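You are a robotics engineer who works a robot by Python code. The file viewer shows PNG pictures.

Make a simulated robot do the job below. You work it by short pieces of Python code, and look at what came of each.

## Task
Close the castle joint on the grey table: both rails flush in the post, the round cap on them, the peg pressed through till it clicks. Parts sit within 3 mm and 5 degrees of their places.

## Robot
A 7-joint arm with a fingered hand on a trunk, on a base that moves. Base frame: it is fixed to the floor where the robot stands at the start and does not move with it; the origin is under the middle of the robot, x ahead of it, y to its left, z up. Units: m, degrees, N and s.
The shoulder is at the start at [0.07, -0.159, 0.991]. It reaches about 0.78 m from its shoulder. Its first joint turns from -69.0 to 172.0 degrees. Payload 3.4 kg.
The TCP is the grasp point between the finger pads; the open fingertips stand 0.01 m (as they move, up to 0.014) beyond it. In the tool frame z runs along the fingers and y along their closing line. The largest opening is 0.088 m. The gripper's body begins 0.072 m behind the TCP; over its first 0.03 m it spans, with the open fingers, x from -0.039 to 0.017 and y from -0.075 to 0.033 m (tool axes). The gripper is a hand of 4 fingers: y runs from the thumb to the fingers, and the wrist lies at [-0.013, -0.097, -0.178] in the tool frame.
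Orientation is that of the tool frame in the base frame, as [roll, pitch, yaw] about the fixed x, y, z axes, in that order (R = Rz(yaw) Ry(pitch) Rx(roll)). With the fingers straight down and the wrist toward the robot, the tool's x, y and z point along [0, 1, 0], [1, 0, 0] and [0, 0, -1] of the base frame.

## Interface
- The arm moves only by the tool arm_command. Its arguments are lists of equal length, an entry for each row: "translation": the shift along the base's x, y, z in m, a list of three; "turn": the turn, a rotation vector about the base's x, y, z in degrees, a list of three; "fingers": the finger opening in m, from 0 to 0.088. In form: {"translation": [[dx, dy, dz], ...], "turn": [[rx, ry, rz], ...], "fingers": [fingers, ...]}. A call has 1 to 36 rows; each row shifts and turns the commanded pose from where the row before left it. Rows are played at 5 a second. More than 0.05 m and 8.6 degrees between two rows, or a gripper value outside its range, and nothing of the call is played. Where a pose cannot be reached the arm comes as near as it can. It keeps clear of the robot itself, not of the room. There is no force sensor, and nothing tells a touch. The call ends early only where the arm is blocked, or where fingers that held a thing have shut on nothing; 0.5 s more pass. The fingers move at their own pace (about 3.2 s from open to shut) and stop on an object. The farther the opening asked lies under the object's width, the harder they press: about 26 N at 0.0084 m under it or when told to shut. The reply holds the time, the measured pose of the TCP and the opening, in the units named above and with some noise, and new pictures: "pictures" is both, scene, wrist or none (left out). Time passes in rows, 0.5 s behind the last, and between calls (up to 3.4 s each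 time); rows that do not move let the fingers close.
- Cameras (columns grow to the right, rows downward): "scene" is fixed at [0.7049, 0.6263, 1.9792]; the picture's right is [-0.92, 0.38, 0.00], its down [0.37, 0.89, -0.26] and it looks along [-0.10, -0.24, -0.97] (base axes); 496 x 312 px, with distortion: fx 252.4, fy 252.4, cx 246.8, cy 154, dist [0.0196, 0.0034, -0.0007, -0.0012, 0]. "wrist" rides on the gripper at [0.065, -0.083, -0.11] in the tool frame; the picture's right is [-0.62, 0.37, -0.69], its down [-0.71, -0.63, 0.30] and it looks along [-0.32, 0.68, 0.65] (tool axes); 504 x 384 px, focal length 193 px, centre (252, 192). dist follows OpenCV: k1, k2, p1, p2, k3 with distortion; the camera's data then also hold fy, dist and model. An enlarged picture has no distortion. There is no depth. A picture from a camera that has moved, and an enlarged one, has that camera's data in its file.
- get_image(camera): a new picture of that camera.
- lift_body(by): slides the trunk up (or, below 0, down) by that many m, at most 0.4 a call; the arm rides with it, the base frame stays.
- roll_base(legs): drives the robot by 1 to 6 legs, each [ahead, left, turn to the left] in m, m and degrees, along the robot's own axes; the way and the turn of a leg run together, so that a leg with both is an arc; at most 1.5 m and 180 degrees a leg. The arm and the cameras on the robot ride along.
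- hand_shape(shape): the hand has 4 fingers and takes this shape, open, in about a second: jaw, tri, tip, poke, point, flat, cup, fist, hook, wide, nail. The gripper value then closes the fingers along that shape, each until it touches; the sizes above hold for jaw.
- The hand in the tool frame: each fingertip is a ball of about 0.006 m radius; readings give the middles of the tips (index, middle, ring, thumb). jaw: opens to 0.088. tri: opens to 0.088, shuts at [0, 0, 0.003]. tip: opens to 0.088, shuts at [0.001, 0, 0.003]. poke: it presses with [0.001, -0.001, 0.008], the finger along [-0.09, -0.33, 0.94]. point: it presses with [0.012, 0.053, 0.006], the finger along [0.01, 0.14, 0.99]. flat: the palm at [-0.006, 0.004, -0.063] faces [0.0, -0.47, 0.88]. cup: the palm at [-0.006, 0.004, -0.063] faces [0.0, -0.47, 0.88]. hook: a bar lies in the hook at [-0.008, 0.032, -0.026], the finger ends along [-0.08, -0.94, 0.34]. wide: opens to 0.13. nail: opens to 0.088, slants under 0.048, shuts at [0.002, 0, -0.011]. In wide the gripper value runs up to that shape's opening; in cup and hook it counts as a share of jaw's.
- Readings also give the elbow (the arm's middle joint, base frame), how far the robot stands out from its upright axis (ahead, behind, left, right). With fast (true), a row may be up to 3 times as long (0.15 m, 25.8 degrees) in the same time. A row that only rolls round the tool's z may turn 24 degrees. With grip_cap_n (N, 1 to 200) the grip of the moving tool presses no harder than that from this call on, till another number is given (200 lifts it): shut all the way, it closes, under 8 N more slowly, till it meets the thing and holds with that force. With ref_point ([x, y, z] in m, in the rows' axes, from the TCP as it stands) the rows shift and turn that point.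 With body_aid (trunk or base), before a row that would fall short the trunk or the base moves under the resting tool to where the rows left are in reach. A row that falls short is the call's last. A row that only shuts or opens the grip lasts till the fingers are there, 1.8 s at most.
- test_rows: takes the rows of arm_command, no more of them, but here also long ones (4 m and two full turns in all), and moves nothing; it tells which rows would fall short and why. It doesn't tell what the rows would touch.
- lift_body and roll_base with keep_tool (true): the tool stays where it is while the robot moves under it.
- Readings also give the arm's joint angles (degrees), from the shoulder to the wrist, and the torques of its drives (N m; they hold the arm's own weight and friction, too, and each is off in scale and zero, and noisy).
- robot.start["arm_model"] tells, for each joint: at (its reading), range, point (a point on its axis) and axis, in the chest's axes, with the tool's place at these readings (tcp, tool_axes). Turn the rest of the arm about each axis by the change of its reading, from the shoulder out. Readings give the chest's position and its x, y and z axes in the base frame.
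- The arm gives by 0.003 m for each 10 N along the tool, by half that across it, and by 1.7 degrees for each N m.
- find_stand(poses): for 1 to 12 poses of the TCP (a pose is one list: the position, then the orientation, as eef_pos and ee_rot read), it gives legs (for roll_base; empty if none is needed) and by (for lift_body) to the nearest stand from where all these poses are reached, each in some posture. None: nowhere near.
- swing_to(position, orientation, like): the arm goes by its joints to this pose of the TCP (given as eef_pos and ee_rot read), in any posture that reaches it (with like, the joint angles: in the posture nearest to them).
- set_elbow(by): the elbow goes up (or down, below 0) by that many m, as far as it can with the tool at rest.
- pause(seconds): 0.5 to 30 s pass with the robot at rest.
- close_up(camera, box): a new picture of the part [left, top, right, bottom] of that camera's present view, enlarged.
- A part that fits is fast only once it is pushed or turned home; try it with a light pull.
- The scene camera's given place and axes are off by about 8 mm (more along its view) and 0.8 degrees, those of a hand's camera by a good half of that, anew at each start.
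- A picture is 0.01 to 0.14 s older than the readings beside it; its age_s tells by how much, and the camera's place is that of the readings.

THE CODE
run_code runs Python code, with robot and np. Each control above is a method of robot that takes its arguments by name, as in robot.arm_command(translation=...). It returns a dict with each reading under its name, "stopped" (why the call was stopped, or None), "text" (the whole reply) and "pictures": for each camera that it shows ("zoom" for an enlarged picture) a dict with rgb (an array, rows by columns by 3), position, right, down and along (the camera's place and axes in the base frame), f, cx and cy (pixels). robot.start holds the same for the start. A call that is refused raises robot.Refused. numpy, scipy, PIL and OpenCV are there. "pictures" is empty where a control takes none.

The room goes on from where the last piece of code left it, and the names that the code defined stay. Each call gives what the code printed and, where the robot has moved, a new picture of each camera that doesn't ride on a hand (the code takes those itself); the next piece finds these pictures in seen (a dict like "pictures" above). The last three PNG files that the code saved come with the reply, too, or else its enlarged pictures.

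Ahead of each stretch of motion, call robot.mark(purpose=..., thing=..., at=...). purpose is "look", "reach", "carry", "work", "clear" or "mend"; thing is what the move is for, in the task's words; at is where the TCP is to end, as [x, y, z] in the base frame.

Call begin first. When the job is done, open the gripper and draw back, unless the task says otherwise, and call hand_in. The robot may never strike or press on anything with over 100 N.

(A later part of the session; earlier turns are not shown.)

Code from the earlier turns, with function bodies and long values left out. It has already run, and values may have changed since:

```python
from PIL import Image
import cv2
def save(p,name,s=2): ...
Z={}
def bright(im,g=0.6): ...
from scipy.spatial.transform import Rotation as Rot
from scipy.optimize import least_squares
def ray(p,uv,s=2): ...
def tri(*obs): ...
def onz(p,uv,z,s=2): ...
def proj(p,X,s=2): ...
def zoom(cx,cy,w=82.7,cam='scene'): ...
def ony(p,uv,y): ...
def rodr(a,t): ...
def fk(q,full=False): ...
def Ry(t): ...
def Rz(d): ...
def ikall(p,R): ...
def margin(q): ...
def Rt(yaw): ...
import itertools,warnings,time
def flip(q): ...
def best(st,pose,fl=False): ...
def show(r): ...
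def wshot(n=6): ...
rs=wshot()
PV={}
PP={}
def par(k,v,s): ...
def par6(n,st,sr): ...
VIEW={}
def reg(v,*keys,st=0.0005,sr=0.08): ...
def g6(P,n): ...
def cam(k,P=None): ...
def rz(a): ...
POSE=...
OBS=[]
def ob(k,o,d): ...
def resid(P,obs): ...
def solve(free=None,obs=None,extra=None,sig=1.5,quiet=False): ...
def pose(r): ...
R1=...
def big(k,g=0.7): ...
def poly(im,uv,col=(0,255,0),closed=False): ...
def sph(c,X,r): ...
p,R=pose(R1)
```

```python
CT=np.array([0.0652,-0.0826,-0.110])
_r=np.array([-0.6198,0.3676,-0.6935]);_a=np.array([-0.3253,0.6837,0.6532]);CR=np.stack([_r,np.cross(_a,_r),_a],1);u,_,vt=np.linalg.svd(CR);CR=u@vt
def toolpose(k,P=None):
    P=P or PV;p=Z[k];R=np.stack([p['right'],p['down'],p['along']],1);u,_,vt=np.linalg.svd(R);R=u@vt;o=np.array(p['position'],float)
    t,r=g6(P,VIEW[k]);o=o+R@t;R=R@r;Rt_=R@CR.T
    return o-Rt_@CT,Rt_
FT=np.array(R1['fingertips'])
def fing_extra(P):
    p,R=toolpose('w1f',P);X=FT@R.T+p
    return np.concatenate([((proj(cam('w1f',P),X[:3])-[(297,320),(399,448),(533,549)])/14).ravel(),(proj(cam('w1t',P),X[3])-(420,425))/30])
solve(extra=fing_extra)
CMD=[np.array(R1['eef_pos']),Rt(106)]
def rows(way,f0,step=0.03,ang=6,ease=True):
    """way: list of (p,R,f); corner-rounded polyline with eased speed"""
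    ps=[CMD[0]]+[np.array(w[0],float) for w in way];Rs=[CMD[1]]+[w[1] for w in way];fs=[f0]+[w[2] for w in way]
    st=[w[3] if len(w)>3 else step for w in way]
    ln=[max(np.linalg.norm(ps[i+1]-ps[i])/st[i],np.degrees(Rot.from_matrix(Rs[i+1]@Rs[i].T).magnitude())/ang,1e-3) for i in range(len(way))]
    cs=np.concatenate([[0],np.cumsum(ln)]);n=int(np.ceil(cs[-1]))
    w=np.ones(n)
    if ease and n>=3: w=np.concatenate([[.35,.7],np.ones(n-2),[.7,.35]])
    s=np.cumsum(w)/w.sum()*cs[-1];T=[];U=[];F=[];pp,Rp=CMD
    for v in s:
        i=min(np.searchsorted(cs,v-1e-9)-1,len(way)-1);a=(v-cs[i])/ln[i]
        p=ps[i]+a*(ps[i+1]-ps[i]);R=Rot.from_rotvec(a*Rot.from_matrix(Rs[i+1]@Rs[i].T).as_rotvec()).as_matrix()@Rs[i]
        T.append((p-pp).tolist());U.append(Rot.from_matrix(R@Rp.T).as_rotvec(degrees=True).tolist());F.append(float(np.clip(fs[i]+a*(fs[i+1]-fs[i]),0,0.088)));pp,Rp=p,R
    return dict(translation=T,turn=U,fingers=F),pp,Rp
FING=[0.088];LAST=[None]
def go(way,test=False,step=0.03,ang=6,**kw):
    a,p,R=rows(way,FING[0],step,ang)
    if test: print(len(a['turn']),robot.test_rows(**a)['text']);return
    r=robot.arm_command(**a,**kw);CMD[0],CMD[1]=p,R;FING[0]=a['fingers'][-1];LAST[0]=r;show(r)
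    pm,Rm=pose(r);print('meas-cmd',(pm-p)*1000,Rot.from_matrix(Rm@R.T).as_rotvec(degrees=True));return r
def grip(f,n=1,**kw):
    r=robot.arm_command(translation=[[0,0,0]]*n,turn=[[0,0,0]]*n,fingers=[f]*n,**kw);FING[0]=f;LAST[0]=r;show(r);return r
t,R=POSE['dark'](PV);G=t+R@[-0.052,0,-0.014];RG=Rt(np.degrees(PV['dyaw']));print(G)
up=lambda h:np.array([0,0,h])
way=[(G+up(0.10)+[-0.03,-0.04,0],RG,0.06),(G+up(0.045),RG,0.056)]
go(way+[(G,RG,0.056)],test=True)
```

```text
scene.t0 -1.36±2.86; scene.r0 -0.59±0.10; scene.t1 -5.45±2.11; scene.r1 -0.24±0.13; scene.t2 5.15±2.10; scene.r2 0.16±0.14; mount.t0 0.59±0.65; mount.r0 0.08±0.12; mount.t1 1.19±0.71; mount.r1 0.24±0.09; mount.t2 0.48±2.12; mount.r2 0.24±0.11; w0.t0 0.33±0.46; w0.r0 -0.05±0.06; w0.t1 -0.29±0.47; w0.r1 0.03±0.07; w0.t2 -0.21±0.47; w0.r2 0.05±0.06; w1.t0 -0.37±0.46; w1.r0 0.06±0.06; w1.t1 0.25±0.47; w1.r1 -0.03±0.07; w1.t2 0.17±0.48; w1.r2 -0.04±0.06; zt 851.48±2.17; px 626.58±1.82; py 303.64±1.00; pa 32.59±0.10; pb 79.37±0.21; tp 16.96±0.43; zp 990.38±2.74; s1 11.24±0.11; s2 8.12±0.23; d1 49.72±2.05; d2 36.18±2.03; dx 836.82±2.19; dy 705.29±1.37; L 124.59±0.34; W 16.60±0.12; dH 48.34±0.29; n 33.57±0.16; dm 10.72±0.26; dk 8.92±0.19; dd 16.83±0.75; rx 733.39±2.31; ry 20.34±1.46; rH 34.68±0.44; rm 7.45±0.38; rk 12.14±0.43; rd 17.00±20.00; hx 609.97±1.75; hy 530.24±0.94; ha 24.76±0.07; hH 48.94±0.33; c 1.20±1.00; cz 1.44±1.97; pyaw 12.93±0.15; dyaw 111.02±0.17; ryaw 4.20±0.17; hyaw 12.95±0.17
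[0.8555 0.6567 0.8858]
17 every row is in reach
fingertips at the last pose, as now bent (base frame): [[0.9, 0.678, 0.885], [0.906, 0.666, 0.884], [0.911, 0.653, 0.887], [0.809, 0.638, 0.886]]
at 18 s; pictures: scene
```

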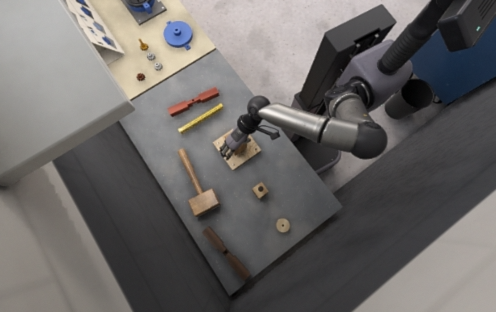

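```python
robot.mark(purpose='reach',thing='dark rail',at=G.tolist())
r=go(way,pictures='wrist');save(bright(r['pictures']['wrist']['rgb'],.7),'a.png')
Z['w2dark']=zoom(185,170,290,'wrist');reg('w2','w2dark');Z['s2']=zoom(222,248,100);reg('scene','s2')
def boxes(o,P):
    g=P
    if o.startswith('dark'): return [(-g['L'],-g['n'],-g['W'],g['W'],-g['dH'],0),(g['n'],g['L'],-g['W'],g['W'],-g['dH'],0),(-g['n'],-g['dk'],-g['dm'],g['dm'],-g['dH'],0),(g['dk'],g['n'],-g['dm'],g['dm'],-g['dH'],0),(-g['dk'],g['dk'],-g['dm'],g['dm'],-g['dH'],-g['dd'])]
    if o.startswith('red'): return [(-g['L'],-g['n'],-g['W'],g['W'],-g['rH'],0),(g['n'],g['L'],-g['W'],g['W'],-g['rH'],0),(-g['n'],-g['rk'],-g['rm'],g['rm'],-g['rH'],0),(g['rk'],g['n'],-g['rm'],g['rm'],-g['rH'],0),(-g['rk'],g['rk'],-g['rm'],g['rm'],-g['rd'],0)]
    if o=='post':
        a=g['pa'];B=[(-a,a,-a,a,g['zt']+g['tp']-g['zp'],-g['d1'])]
        for x in ((-a,-g['s1']),(g['s1'],a)):
            B.append((*x,-a,a,-g['d1'],-g['d2']))
            for y in ((-a,-g['s2']),(g['s2'],a)): B.append((*x,*y,-g['d2'],-g['cz']))
        return B
    if o=='plate': return [(-g['pb'],g['pb'],-g['pb'],g['pb'],-g['tp'],0)]
    if o=='hold': return [(-g['ha'],g['ha'],-g['ha'],g['ha'],-g['hH'],0)]
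EDG=[(a,b) for a in itertools.product((0,1),repeat=3) for b in itertools.product((0,1),repeat=3) if a<b and sum(x!=y for x,y in zip(a,b))==1]
EI=np.array([[[2*j+e[s][j] for j in range(3)] for s in (0,1)] for e in EDG])
def edges(o,P): return np.array(boxes(o,P))[:,EI].reshape(-1,2,3)
def inside(o,X):
    B=np.array(boxes(o,PV));return ((X[:,None]>B[None,:,0::2])&(X[:,None]<B[None,:,1::2])).all(2).any(1)
def visible(c,X,objs):
    v=np.ones(len(X),bool)
    for o in objs:
        t,R=POSE[o](PV);B=np.array(boxes(o,PV));O=(c['position']-t)@R;D=(X-t)@R-O
        t0=(B[None,:,0::2]-O)/D[:,None];t1=(B[None,:,1::2]-O)/D[:,None]
        a=np.minimum(t0,t1).max(2);b=np.maximum(t0,t1).min(2);v&=~((a<b)&(a<1-0.0003/np.linalg.norm(D,axis=1)[:,None])).any(1)
    return v
def samples(k,o,objs,sp=7):
    c=cam(k);t,R=POSE[o](PV);E=edges(o,PV);I=[];A=[]
    for i,e in enumerate(E):
        uv=proj(c,e@R.T+t);n=int(min(400,np.linalg.norm(uv[1]-uv[0])/sp))
        if n<2: continue
        a=(np.arange(1,n))/n;X=e[0]+a[:,None]*(e[1]-e[0]);ax=[j for j in range(3) if e[0][j]==e[1][j]];cnt=0
        for s1_,s2_ in itertools.product((-1,1),repeat=2):
            d=np.zeros(3);d[ax[0]]=s1_*1e-5;d[ax[1]]=s2_*1e-5;cnt=cnt+inside(o,X+d)
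        ok=(cnt==1)&visible(c,X@R.T+t,objs);I+=[i]*ok.sum();A+=list(a[ok])
    return np.array(I,int),np.array(A)
def spts(o,I,A,P):
    t,R=POSE[o](P);E=edges(o,P)[I];return (E[:,0]+A[:,None]*(E[:,1]-E[:,0]))@R.T+t
def dots(im,uv,col):
    for u in uv:
        if abs(u).max()<3000: cv2.circle(im,tuple(np.round((u-0.5)*16).astype(int).tolist()),12,col,-1,cv2.LINE_AA,4)
def overlay(k,objs,name,g=.7):
    im=big(k,g)
    for o,col in zip(objs,[(0,255,0),(0,255,255),(255,0,255),(255,255,0)]):
        I,A=samples(k,o,objs,10)
        if len(I): dots(im,proj(cam(k),spts(o,I,A,PV)),col)
    Image.fromarray(im).save(name);return im
overlay('w2dark',['dark'],'b.png');overlay('s2',['dark'],'c.png');
```

```text
{'time_s': 22.1, 'eef_pos': [0.8574, 0.6556, 0.9317], 'ee_rot': [179.9, -0.4, 110.7], 'opening': 0.0569, 'fingertips': [[0.0049, 0.0335, 0.004], [-0.0089, 0.034, 0.0034], [-0.0229, 0.0352, 0.0002], [0.0002, -0.0338, 0.0031]], 'joint angles': [94.4, 54.1, -63.9, 41.2, 81.2, -38.0, -25.1], 'joint torques': [5.4, 0.34, -3.83, -2.59, 0.17, 0.45, -0.05], 'elbow': [0.4901, 0.5588, 1.1859], 'robot x, y, heading': [0.1101, 0.3019, 96.0], 'chest position': [0.1146, 0.3045, 1.1863], 'stopped': None}
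meas-cmd [ 1.9254 -1.1468  0.8828] [ 0.4094  0.049  -0.3217]
at 22 s; pictures: scene, a.png, b.png, c.png
```

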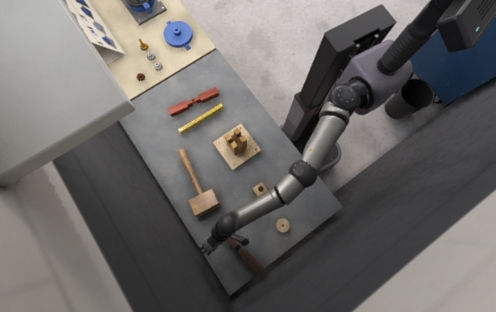

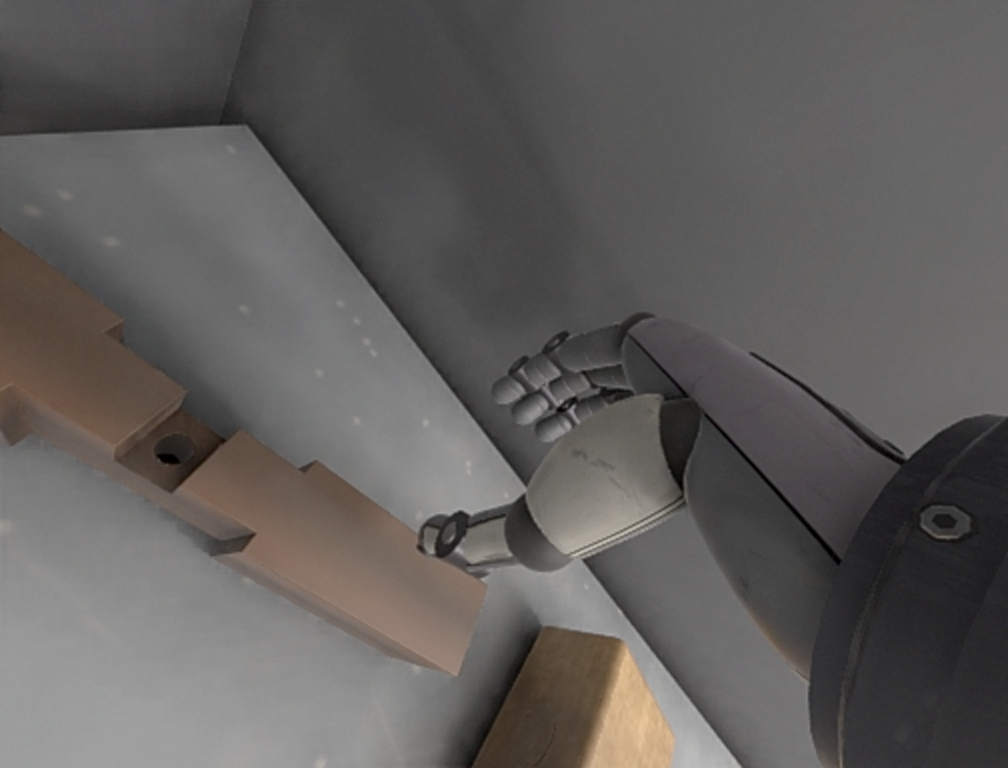

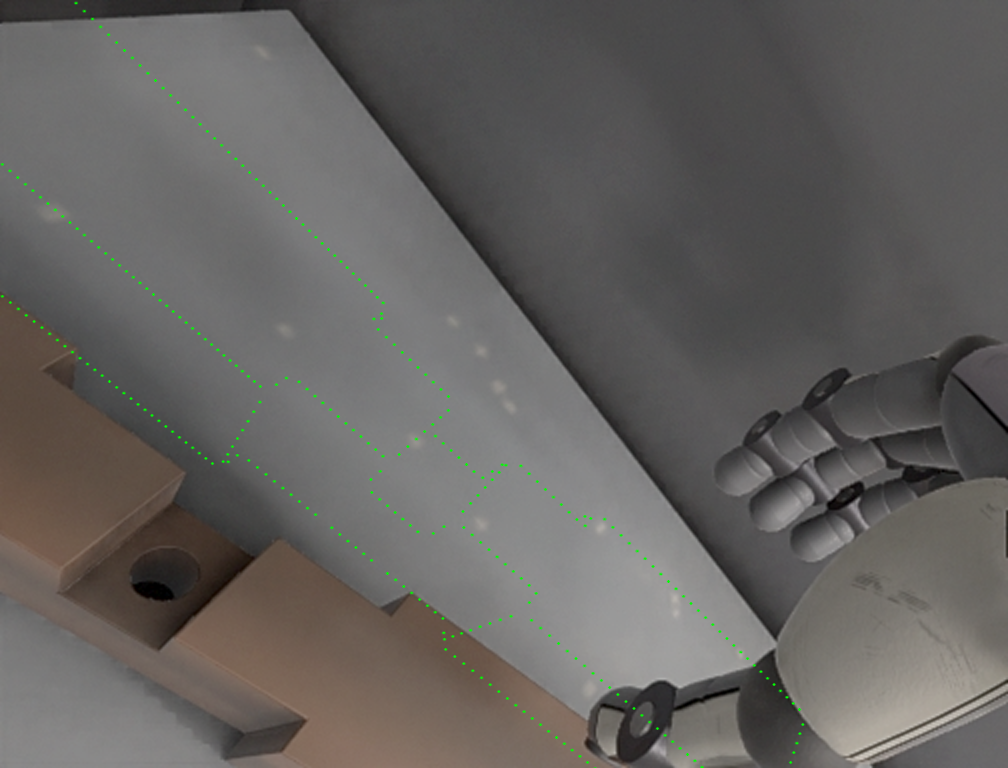

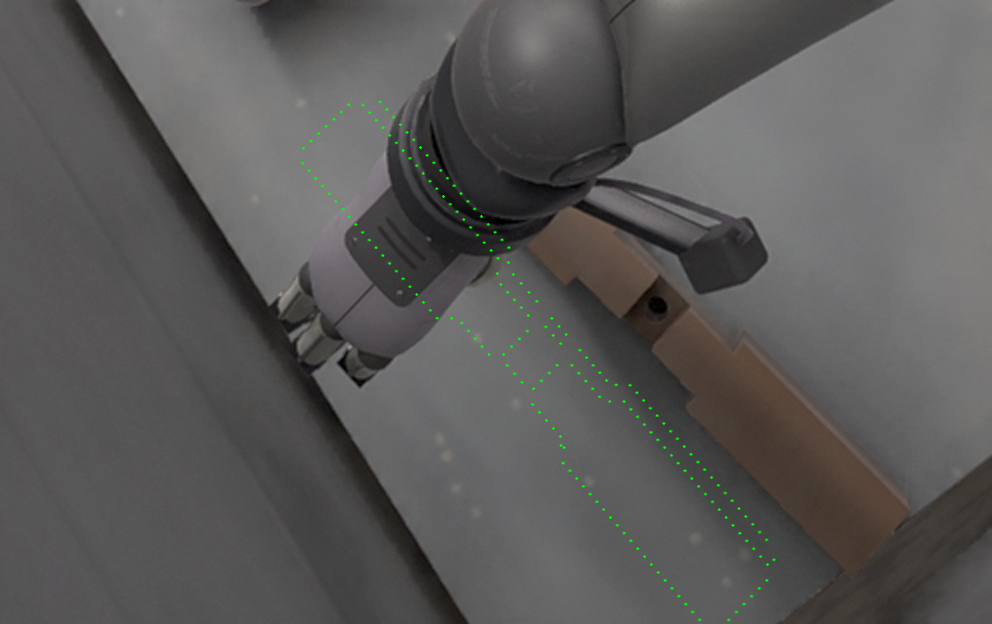

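```python
def freepose(n,t,R,st=0.05,sr=(10,10,10)):
    for i in range(3): par(f'{n}.t{i}',0,st if np.isscalar(st) else st[i]);par(f'{n}.r{i}',0,np.radians(sr[i]))
    t=np.array(t);R=np.array(R)
    def f(P,t=t,R=R,n=n):
        a,b=g6(P,n);return t+R@a,R@b
    POSE[n]=f
def keys(*ns): return [f'{n}.{a}{i}' for n in ns for a in 'tr' for i in range(3)]
par('d2x',0.78,.05);par('d2y',0.70,.05);par('d2yaw',np.radians(115),.2)
POSE['dark2']=lambda P:(np.array([P['d2x'],P['d2y'],P['zt']+P['dH']]),rz(P['d2yaw']))
Z['w2full']=r['pictures']['wrist'];reg('w2','w2full')
ob('s2','dark2',{'L,W,0':(909,513),'L,-W,0':(845,574),'-n,-W,0':(565,285),'n,-W,0':(687,408),'-dk,dm,0':(659,275),'-dk,-dm,0':(621,317),'dk,-dm,0':(653,348)})
ob('w2dark','dark2',{'dk,dm,0':(62,567),'dk,-dm,0':(186,473),'dk,dm,-dd':(59,592),'-dk,-dm,0':(280,539),'-n,-W,0':(410,594),'-n,dm,0':(306,720),'n,-W,0':(77,350),'-n,-dm,0':(391,615)})
ob('w2full','dark2',{'-L,W,0':(457,675),'-L,-W,0':(488,585),'n,W,-dH':(11,446)})
solve(extra=fing_extra)
for o,rr in list(zip(OBS,resid(PV,OBS)))[-3:]: print(o[0],o[1],np.linalg.norm(rr,axis=1).round(1))
Z['s2post']=zoom(237,146); Z['s2red']=zoom(196,108); Z['s2all']=zoom(235,185,330);reg('scene','s2post','s2red','s2all')
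overlay('w2dark',['dark2'],'a.png');overlay('s2all',['dark2','red','plate','hold'],'b.png');overlay('s2post',['post','plate'],'c.png');
```

```text
scene.t0 -2.17±2.70; scene.r0 -0.64±0.10; scene.t1 -6.33±2.06; scene.r1 -0.22±0.12; scene.t2 4.27±1.45; scene.r2 0.26±0.08; mount.t0 0.45±0.63; mount.r0 0.01±0.09; mount.t1 0.97±0.66; mount.r1 0.29±0.08; mount.t2 0.29±2.05; mount.r2 0.34±0.08; w0.t0 0.25±0.45; w0.r0 -0.03±0.06; w0.t1 -0.27±0.45; w0.r1 0.01±0.06; w0.t2 -0.32±0.46; w0.r2 0.03±0.06; w1.t0 -0.12±0.37; w1.r0 0.07±0.06; w1.t1 0.19±0.37; w1.r1 -0.01±0.06; w1.t2 0.37±0.37; w1.r2 -0.07±0.06; zt 851.46±1.77; px 626.76±1.67; py 303.55±0.95; pa 32.62±0.08; pb 79.41±0.15; tp 16.98±0.41; zp 990.41±2.58; s1 11.25±0.11; s2 8.13±0.23; d1 49.73±2.05; d2 36.18±2.03; dx 837.95±1.73; dy 705.12±0.85; L 124.64±0.22; W 16.65±0.09; dH 48.37±0.27; n 33.60±0.12; dm 10.82±0.09; dk 8.99±0.10; dd 17.15±0.66; rx 733.17±1.96; ry 19.96±1.23; rH 34.65±0.43; rm 7.46±0.38; rk 12.15±0.43; rd 17.00±20.00; hx 610.57±1.57; hy 530.31±0.83; ha 24.78±0.06; hH 48.96±0.31; c 1.20±1.00; cz 1.44±1.97; pyaw 12.82±0.10; dyaw 110.93±0.12; ryaw 4.09±0.12; hyaw 12.85±0.13; w2.t0 -0.18±0.45; w2.r0 -0.03±0.08; w2.t1 0.07±0.45; w2.r1 0.01±0.08; w2.t2 -0.10±0.46; w2.r2 0.06±0.08; d2x 785.24±1.66; d2y 707.88±0.80; d2yaw 113.61±0.15
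s2 dark2 [2.5 6.6 1.7 2.6 2.6 1.5 2.5]
w2dark dark2 [2.2 0.8 1.6 1.8 0.6 1.5 0.8 2.3]
w2full dark2 [1.4 1.6 1.6]
at 22 s; pictures: a.png, b.png, c.png
```

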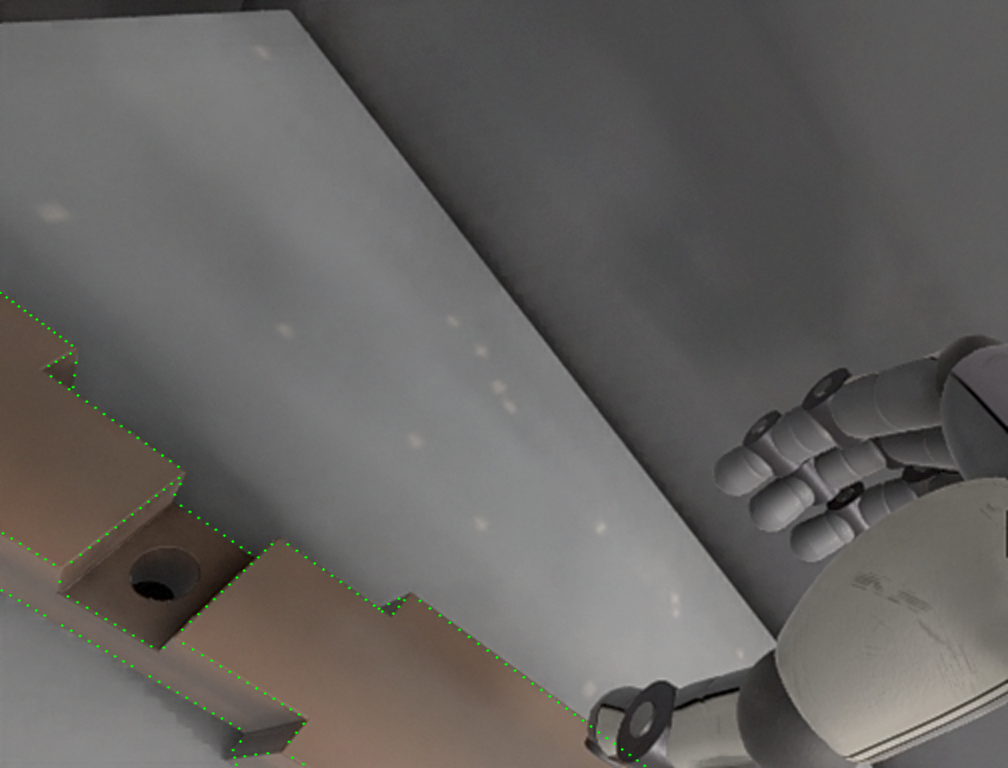

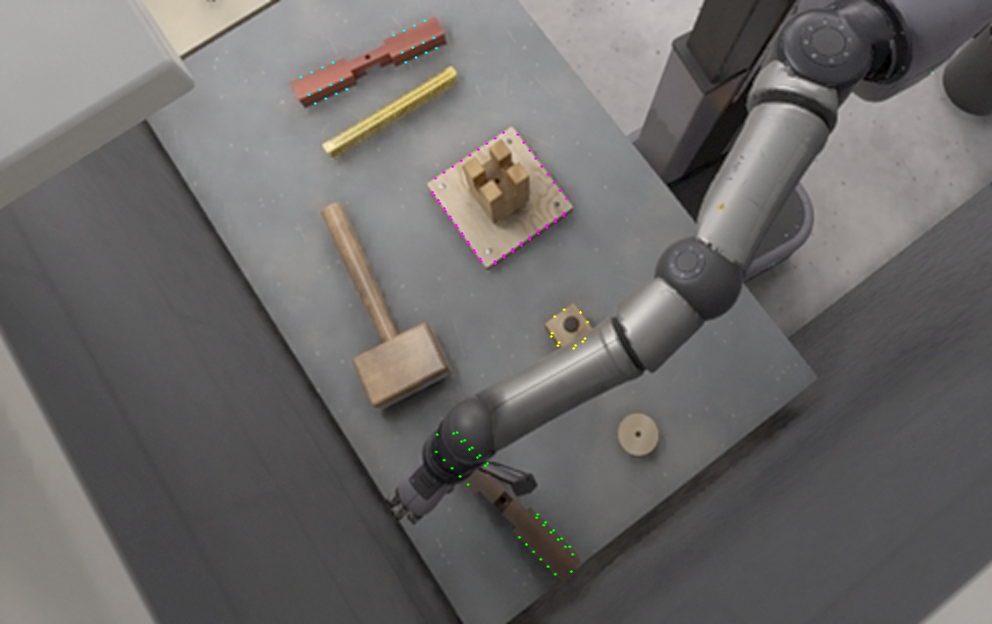

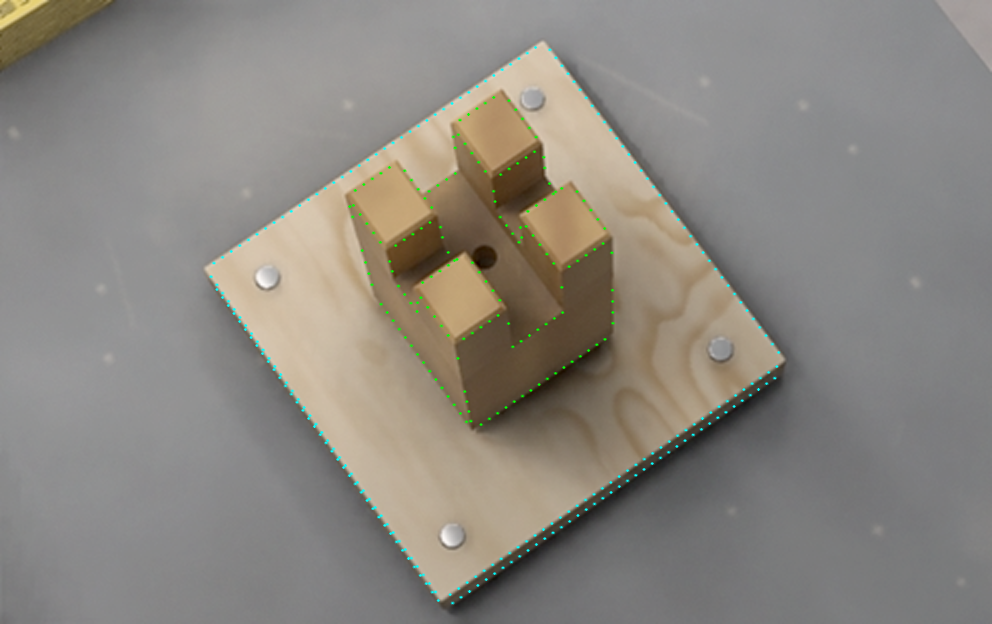

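```python
from scipy.ndimage import map_coordinates,gaussian_filter
def find_edges(k,uv,nn,rng,thr=2.0):
    if 'fl' not in Z[k]: Z[k]['fl']=gaussian_filter(255*(Z[k]['rgb']/255.)**0.7,(0.5,0.5,0))
    F=Z[k]['fl'];s=np.arange(-rng-1,rng+1.01,0.5);Q=(uv[:,None]+s[None,:,None]*nn[:,None])/2-0.5;tt=np.stack([-nn[:,1],nn[:,0]],1)[:,None]
    V=sum(np.stack([map_coordinates(F[...,c],[(Q+a*tt)[...,1],(Q+a*tt)[...,0]],order=1,mode='nearest') for c in range(3)],-1) for a in (-1,0,1))/3
    g=np.linalg.norm(V[:,4:]-V[:,:-4],axis=2);s=s[2:-2];j=g.argmax(1);ii=np.arange(len(j));H,W=F.shape[:2]
    ok=(j>0)&(j<len(s)-1)&(g[ii,j]>thr*3)&(uv[:,0]>4)&(uv[:,1]>4)&(uv[:,0]<2*W-4)&(uv[:,1]<2*H-4);j=np.clip(j,1,len(s)-2)
    a,b,c=g[ii,j-1],g[ii,j],g[ii,j+1];off=s[j]+0.5*np.clip(0.5*(a-c)/(a-2*b+c-1e-9),-1,1)
    return uv+off[:,None]*nn,ok
MASK={}
def match(k,o,objs,rng,sel=None):
    I,A=samples(k,o,objs)
    c=cam(k);uv=proj(c,spts(o,I,A,PV));d=proj(c,spts(o,I,A+1e-3,PV))-uv;d/=np.linalg.norm(d,axis=1)[:,None];nn=np.stack([-d[:,1],d[:,0]],1)
    q,ok=find_edges(k,uv,nn,rng)
    for pg in MASK.get(k,[]): ok&=np.array([cv2.pointPolygonTest(np.array(pg,np.float32),(float(u[0]),float(u[1])),False)<0 for u in uv])
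    return (k,o,I[ok],A[ok],q[ok],nn[ok])
def eres(P,M): return [((proj(cam(k,P),spts(o,I,A,P))-q)*nn).sum(1) for k,o,I,A,q,nn in M]
def rob(r,c=1.0): return np.sign(r)*c*np.sqrt(np.log1p((r/c)**2))
def efit(items,free,rngs=(10,5,3),obs=[],extra=None,quiet=False,w=0.4):
    for j,rng in enumerate(rngs):
        M=[match(k,o,objs,rng) for k,o,objs in items]
        solve(free,obs,lambda P:np.concatenate([w*rob(np.concatenate(eres(P,M)),max(1,rng/4))]+([extra(P)] if extra else [])),quiet=quiet or j<len(rngs)-1)
    print([(m[0],m[1],len(e),round(float(np.median(abs(e))),2)) for m,e in zip(M,eres(PV,M))]);return M
def here(k,r): return (toolpose(k)[0]*0.6+0.4*np.array(r['eef_pos']))
print(toolpose('w2dark')[0],r['eef_pos'],CMD[0]);CMD[0]=here('w2dark',r)
CMD[1]=Rot.from_rotvec([0.3,0.03,-0.15],degrees=True).as_matrix()@CMD[1]
t,R=POSE['dark2'](PV);G=t+R@[-0.051,0,-0.013];RG=Rt(np.degrees(PV['d2yaw']));print(G)
robot.mark(purpose='reach',thing='dark rail',at=G.tolist())
r=go([(G+up(0.033),RG,0.056)],step=0.02)
Z['w3']=zoom(170,200,300,'wrist');reg('w3','w3');overlay('w3',['dark2'],'a.png');
```

```text
[0.8573 0.6553 0.932 ] [0.8574, 0.6556, 0.9317] [0.8555 0.6567 0.9308]
[0.8057 0.6611 0.8868]
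{'time_s': 23.7, 'eef_pos': [0.8046, 0.6621, 0.9197], 'ee_rot': [179.9, 0.1, 113.6], 'opening': 0.0569, 'fingertips': [[0.0049, 0.0335, 0.004], [-0.0089, 0.034, 0.0034], [-0.0229, 0.0352, 0.0002], [0.0002, -0.0338, 0.0031]], 'joint angles': [105.2, 43.2, -62.3, 64.8, 90.7, -31.1, -47.0], 'joint torques': [7.32, -2.99, -4.94, -2.38, 0.12, 0.26, -0.07], 'elbow': [0.4523, 0.593, 1.2203], 'robot x, y, heading': [0.1101, 0.3019, 96.0], 'chest position': [0.1144, 0.3046, 1.1867], 'stopped': None}
meas-cmd [-1.0633  0.9507 -0.1256] [-0.0516 -0.1317 -0.0117]
at 24 s; pictures: scene, a.png
```

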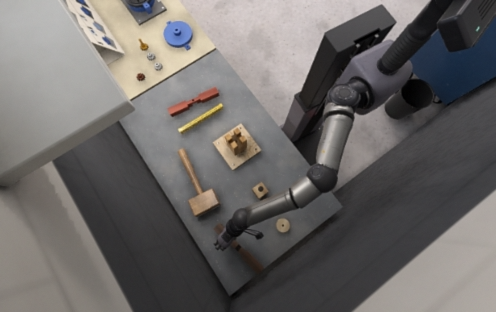

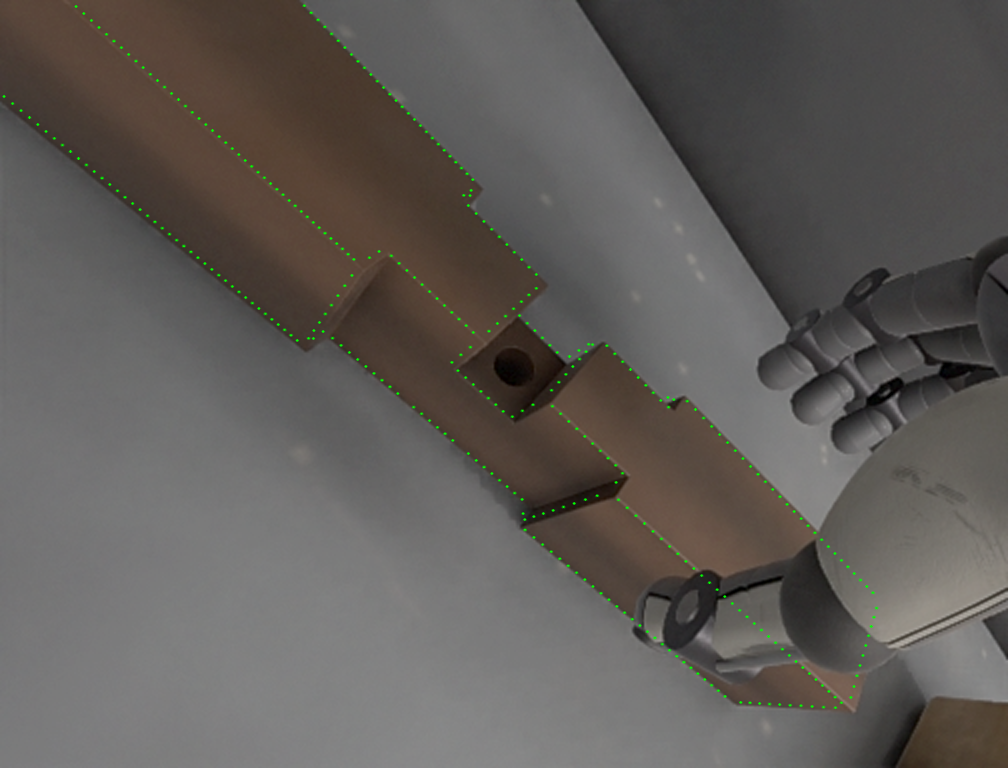

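```python
HAND=[(484,372),(550,325),(640,305),(1008,400),(1008,768),(760,700),(670,520),(560,580),(470,585),(410,560),(415,510),(520,480),(520,440)]
def handmask(k,pg=HAND):
    p=Z[k];MASK[k]=[[(((u/2-252)/193.2*p['f']+p['cx'])*2,((v/2-192)/193.2*p['f']+p['cy'])*2) for u,v in pg]]
handmask('w3');handmask('w2dark')
ITEMS=[('w3','dark2',['dark2']),('w2dark','dark2',['dark2']),('w1dark','dark',['dark']),('dark','dark',['dark']),('wdark','dark',['dark']),('red','red',['red']),('wred','red',['red'])]
t0=time.time();efit(ITEMS,list(PV),obs=OBS,extra=fing_extra);print(time.time()-t0)
t,R=POSE['dark2'](PV);G=t+R@[-0.051,0,-0.013];RG=Rt(np.degrees(PV['d2yaw']));print(G,toolpose('w3')[0])
CMD[0]=toolpose('w3')[0]
r=go([(G,RG,0.048)],step=0.012)
r=grip(0.0,2)
Z['w4']=zoom(170,170,300,'wrist');reg('w4','w4');overlay('w4',['dark2'],'a.png');
```

```text
scene.t0 -3.18±2.26; scene.r0 -0.55±0.07; scene.t1 -4.57±1.65; scene.r1 -0.16±0.09; scene.t2 5.69±1.29; scene.r2 0.28±0.07; mount.t0 0.43±0.61; mount.r0 -0.01±0.08; mount.t1 0.84±0.64; mount.r1 0.31±0.06; mount.t2 0.40±1.99; mount.r2 0.42±0.07; w0.t0 0.21±0.44; w0.r0 -0.01±0.06; w0.t1 -0.29±0.43; w0.r1 -0.01±0.06; w0.t2 -0.24±0.45; w0.r2 0.03±0.05; w1.t0 0.13±0.34; w1.r0 0.05±0.05; w1.t1 0.08±0.34; w1.r1 -0.00±0.06; w1.t2 0.24±0.33; w1.r2 -0.08±0.05; zt 851.67±1.63; px 626.81±1.61; py 303.71±0.91; pa 32.59±0.08; pb 79.32±0.14; tp 17.28±0.37; zp 990.73±2.52; s1 11.24±0.11; s2 8.12±0.23; d1 49.70±2.05; d2 36.13±2.03; dx 838.37±1.65; dy 704.72±0.76; L 124.60±0.17; W 16.87±0.04; dH 48.90±0.10; n 33.44±0.08; dm 10.89±0.04; dk 8.88±0.05; dd 17.64±0.29; rx 732.76±1.86; ry 20.30±1.13; rH 34.86±0.19; rm 7.85±0.12; rk 12.04±0.27; rd 17.18±0.72; hx 610.97±1.51; hy 530.41±0.79; ha 24.76±0.05; hH 49.20±0.29; c 1.20±1.00; cz 1.43±1.97; pyaw 12.75±0.09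; dyaw 110.81±0.08; ryaw 4.03±0.08; hyaw 12.76±0.12; w2.t0 0.25±0.36; w2.r0 -0.03±0.07; w2.t1 0.63±0.36; w2.r1 0.03±0.07; w2.t2 -0.18±0.37; w2.r2 -0.00±0.07; d2x 785.24±1.59; d2y 707.10±0.72; d2yaw 113.77±0.11; w3.t0 -0.64±0.36; w3.r0 -0.00±0.07; w3.t1 -0.46±0.35; w3.r1 -0.01±0.07; w3.t2 0.14±0.36; w3.r2 0.07±0.06
[('w3', 'dark2', 393, 0.27), ('w2dark', 'dark2', 231, 0.47), ('w1dark', 'dark', 456, 0.26), ('dark', 'dark', 241, 0.55), ('wdark', 'dark', 345, 0.44), ('red', 'red', 309, 0.16), ('wred', 'red', 274, 0.2)]
3.202730655670166
[0.8058 0.6604 0.8876] [0.8052 0.6605 0.9199]
{'time_s': 25.0, 'eef_pos': [0.8052, 0.6606, 0.8878], 'ee_rot': [-180.0, 0.1, 113.6], 'opening': 0.0466, 'fingertips': [[0.0048, 0.0297, 0.0041], [-0.0089, 0.0285, 0.0032], [-0.0226, 0.031, -0.0001], [-0.0004, -0.029, 0.002]], 'joint angles': [101.2, 45.8, -56.4, 61.9, 91.7, -27.9, -48.7], 'joint torques': [6.32, -1.14, -4.39, -2.88, 0.25, 0.33, -0.1], 'elbow': [0.4608, 0.5901, 1.2063], 'robot x, y, heading': [0.1101, 0.3019, 96.0], 'chest position': [0.1145, 0.3046, 1.1868], 'stopped': None}
meas-cmd [-0.6002  0.1711  0.226 ] [-0.0916 -0.0402 -0.1692]
{'time_s': 26.8, 'eef_pos': [0.8052, 0.6603, 0.8874], 'ee_rot': [179.9, 0.1, 113.9], 'opening': 0.0233, 'fingertips': [[0.004, 0.0189, 0.0026], [-0.0092, 0.0189, 0.0034], [-0.0229, 0.0192, 0.0], [0.0014, -0.0212, 0.0017]], 'joint angles': [101.1, 45.9, -56.3, 61.8, 91.7, -28.0, -48.8], 'joint torques': [6.98, -1.2, -4.55, -2.79, 0.1, 0.17, -0.06], 'elbow': [0.4608, 0.5918, 1.2047], 'robot x, y, heading': [0.1101, 0.3019, 96.0], 'chest position': [0.1144, 0.3045, 1.1868], 'stopped': None}
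at 27 s; pictures: scene, a.png
```

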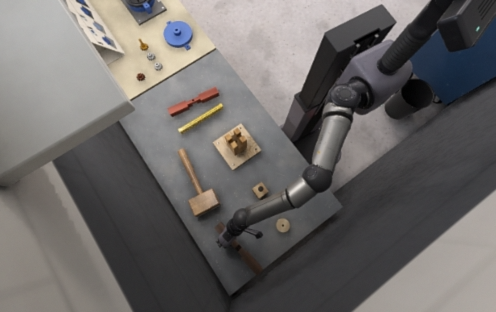

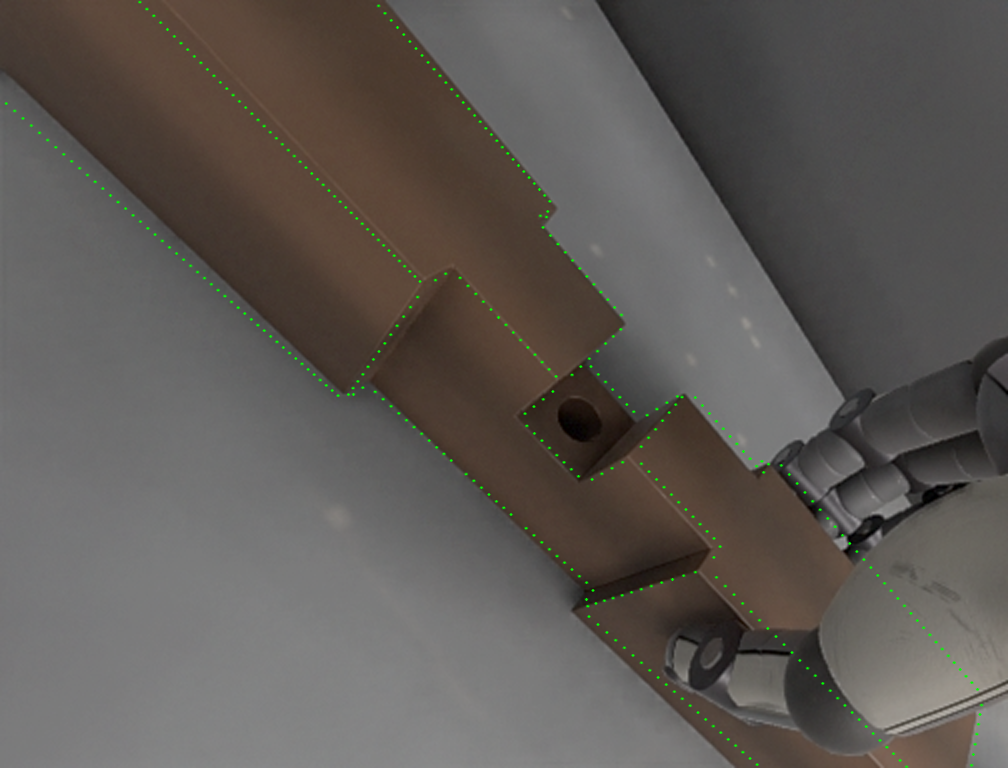

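```python
tp_,Rp_=POSE['post'](PV)
robot.mark(purpose='carry',thing='dark rail',at=(tp_+Rp_@[0,-0.051,-0.013]).tolist())
def inhand(k,o):
    p,R=toolpose(k);t,Ro=POSE[o](PV);a,b=R.T@(t-p),R.T@Ro
    print(o,'in hand',a*1000,Rot.from_matrix(Rt(0).T@b).as_rotvec(degrees=True));return a,b
H0=inhand('w4','dark2')
r=go([(G+up(0.04),RG,0.0)],step=0.012)
def held(k,o,H,st=0.01,sr=(8,8,8)):
    p,R=toolpose(k);freepose(o,p+R@H[0],R@H[1],st,sr)
Z['w5']=zoom(170,170,300,'wrist');reg('w5','w5');held('w5','dark5',H0)
HAND2=[(484,372),(550,325),(640,305),(1008,400),(1008,768),(760,700),(670,520),(560,580),(470,555),(425,520),(430,475),(520,480),(520,440)]
handmask('w5',HAND2)
efit([('w5','dark5',['dark5'])],keys('dark5'),rngs=(30,20,10,5,3));H=inhand('w5','dark5')
overlay('w5',['dark5'],'a.png');
```

```text
dark2 in hand [ 50.815    0.485  -14.0195] [-0.1094 -0.0522 -0.1641]
{'time_s': 28.5, 'eef_pos': [0.8054, 0.6613, 0.9277], 'ee_rot': [-179.8, 0.4, 113.7], 'opening': 0.0229, 'fingertips': [[0.0044, 0.0195, 0.0041], [-0.0093, 0.0195, 0.003], [-0.0229, 0.0192, 0.0], [0.0014, -0.0212, 0.0017]], 'joint angles': [105.7, 42.7, -63.8, 64.9, 90.0, -32.2, -46.0], 'joint torques': [7.04, -3.4, -5.69, -2.88, 0.43, 0.26, 0.07], 'elbow': [0.4524, 0.5963, 1.228], 'robot x, y, heading': [0.1101, 0.3019, 96.0], 'chest position': [0.1148, 0.3057, 1.188], 'stopped': None}
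meas-cmd [-0.4002  0.8711  0.126 ] [-0.4467  0.0221 -0.0699]
dark5.t0 1.80±0.09; dark5.t1 -2.07±0.15; dark5.t2 -10.96±0.22; dark5.r0 1.38±0.11; dark5.r1 9.90±0.19; dark5.r2 -3.76±0.11
[('w5', 'dark5', 396, 0.31)]
dark5 in hand [52.6152  2.5763 -3.0632] [ 1.2864  9.8392 -3.9311]
at 28 s; pictures: scene, a.png
```

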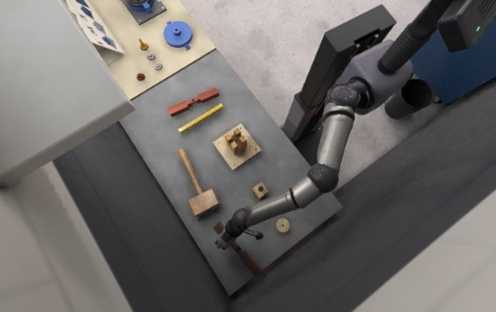

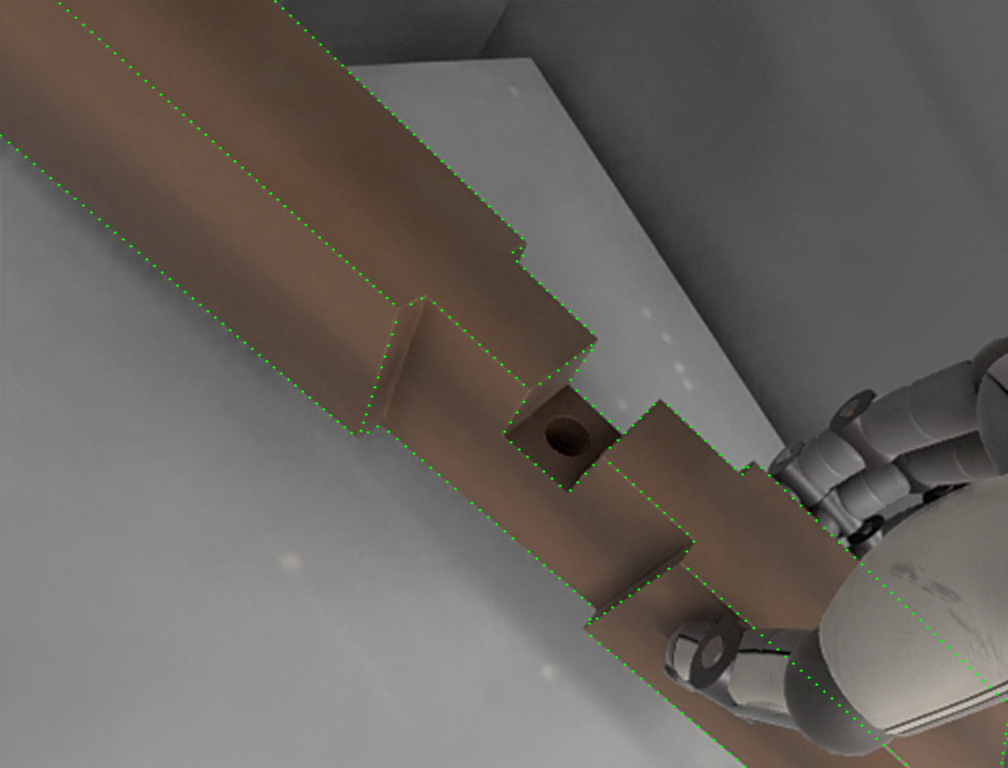

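```python
Z['w6']=zoom(170,170,300,'wrist');reg('w6','w6');held('w6','dark6',H);handmask('w6',HAND2)
efit([('w6','dark6',['dark6'])],keys('dark6'),rngs=(20,10,5,3));H=inhand('w6','dark6')
t,R=POSE['dark6'](PV);print('far bottom',t+R@[PV['L'],0,-PV['dH']]-up(PV['zt']))
r=robot.pause(seconds=1.0);show(r)
Z['w7']=zoom(170,170,300,'wrist');reg('w7','w7');held('w7','dark7',H);handmask('w7',HAND2)
efit([('w7','dark7',['dark7'])],keys('dark7'),rngs=(20,10,5,3));H=inhand('w7','dark7')
t,R=POSE['dark7'](PV);print('far bottom',t+R@[PV['L'],0,-PV['dH']]-up(PV['zt']))
Z['s7']=zoom(232,255,83);reg('scene','s7');overlay('s7',['dark7'],'a.png');
Z['w7f']=zoom(245,225,100,'wrist');save(bright(Z['w7f']['rgb']),'b.png')
```

```text
dark6.t0 0.01±0.08; dark6.t1 -0.05±0.17; dark6.t2 -0.08±0.24; dark6.r0 0.01±0.11; dark6.r1 -0.06±0.20; dark6.r2 0.04±0.12
[('w6', 'dark6', 396, 0.28)]
dark6 in hand [52.6041  2.6239 -2.9872] [ 1.2992  9.7739 -3.8935]
far bottom [0.7481 0.818  0.0084]
{'time_s': 29.5, 'eef_pos': [0.8055, 0.6613, 0.9278], 'ee_rot': [-179.8, 0.4, 113.7], 'opening': 0.0228, 'fingertips': [[0.0039, 0.0193, 0.0041], [-0.0093, 0.0195, 0.003], [-0.0229, 0.0192, 0.0], [-0.0011, -0.0209, 0.0019]], 'joint angles': [105.7, 42.7, -63.8, 65.0, 90.0, -32.2, -46.0], 'joint torques': [7.58, -2.66, -5.46, -3.04, 0.38, 0.37, 0.01], 'elbow': [0.4524, 0.5963, 1.228], 'robot x, y, heading': [0.1101, 0.3019, 96.0], 'chest position': [0.1149, 0.3056, 1.188], 'stopped': None}
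dark7.t0 -0.56±0.08; dark7.t1 1.41±0.15; dark7.t2 -0.28±0.20; dark7.r0 -0.07±0.10; dark7.r1 0.20±0.17; dark7.r2 1.52±0.11
[('w7', 'dark7', 412, 0.29)]
dark7 in hand [52.1054  1.1712 -2.833 ] [ 1.3644  9.9611 -2.3724]
far bottom [0.7442 0.8156 0.0079]
at 29 s; pictures: scene, a.png, b.png
```

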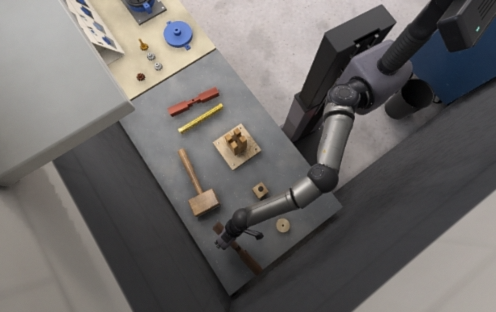

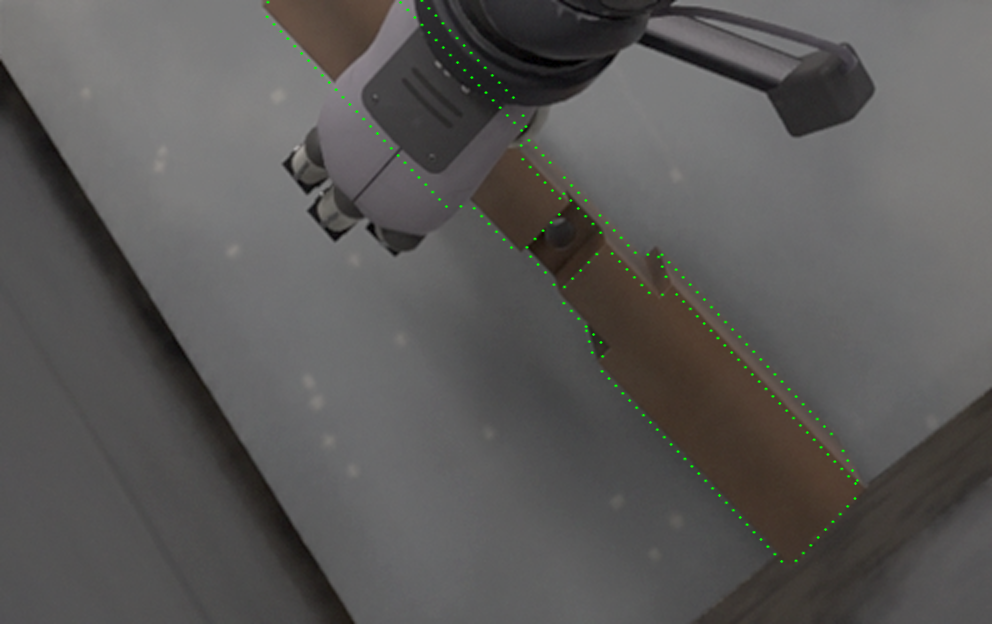

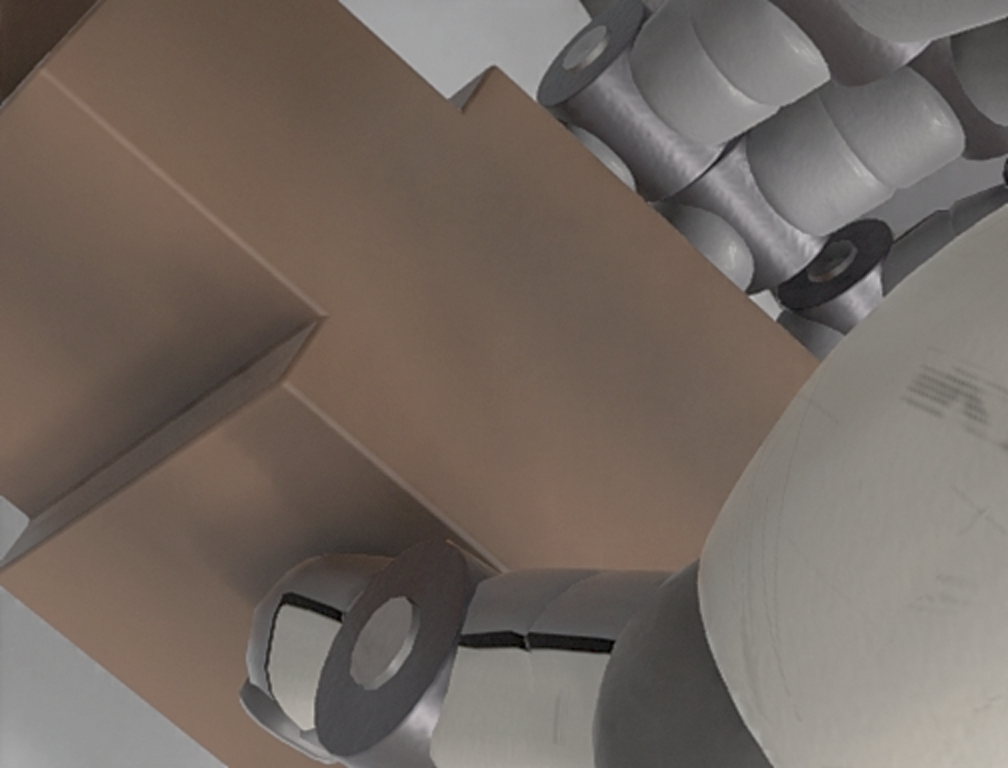

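```python
def tool_for(t,R,H):
    Rg=R@H[1].T;return t-Rg@H[0],Rg
def rel(o,yaw=0,ref='post'):
    t,R=POSE[o](PV);a,b=POSE[ref](PV);d=b.T@(t-a);e=Rot.from_matrix(b.T@R@Rz(-yaw)).as_rotvec(degrees=True);print(o,'rel',ref,d*1000,e);return d,e
p1=tool_for(np.array([0.765,0.64,1.06]),Rz(111),H);p2=tool_for(tp_+up(PV['dH']+0.02),Rp_@Rz(90),H);p3=tool_for(tp_,Rp_@Rz(90),H)
CMD[1]=Rot.from_rotvec([-0.45,0,0],degrees=True).as_matrix()@CMD[1];CMD[0]=here('w7',r)
go([(*p1,0),(*p2,0),(*p3,0)],test=True)
r=go([(CMD[0]+up(0.04),CMD[1],0,0.012),(*p1,0)],step=0.018)
def look(k,o,H,box=(170,170,300),mask=HAND2,rngs=(30,20,10,5,3)):
    Z[k]=zoom(*box,'wrist');reg(k,k);held(k,o,H);handmask(k,mask)
    efit([(k,o,[o])],keys(o),rngs=rngs,quiet=True);return inhand(k,o)
H=look('w8','dark8',H);overlay('w8',['dark8'],'a.png');
```

```text
22 every row is in reach
fingertips at the last pose, as now bent (base frame): [[0.654, 0.264, 0.977], [0.658, 0.251, 0.975], [0.662, 0.238, 0.976], [0.617, 0.249, 0.976]]
{'time_s': 32.5, 'eef_pos': [0.7821, 0.5932, 1.0474], 'ee_rot': [178.4, -10.4, 113.7], 'opening': 0.0228, 'fingertips': [[0.0039, 0.0193, 0.0041], [-0.0093, 0.0195, 0.003], [-0.0229, 0.0192, 0.0], [-0.0011, -0.0209, 0.0019]], 'joint angles': [133.1, 36.4, -85.3, 85.5, 93.3, -46.8, -60.7], 'joint torques': [5.41, -8.81, -5.47, -3.94, 0.54, -0.02, 0.07], 'elbow': [0.4338, 0.5655, 1.3266], 'robot x, y, heading': [0.1101, 0.3019, 96.0], 'chest position': [0.1141, 0.3043, 1.1853], 'stopped': None}
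meas-cmd [-2.1805  0.2453 -0.7944] [0.4371 0.1767 0.1813]
[('w8', 'dark8', 409, 0.21)]
dark8 in hand [51.9575  0.026  -1.5336] [ 1.0235 11.6945 -1.5735]
at 32 s; pictures: scene, a.png
```

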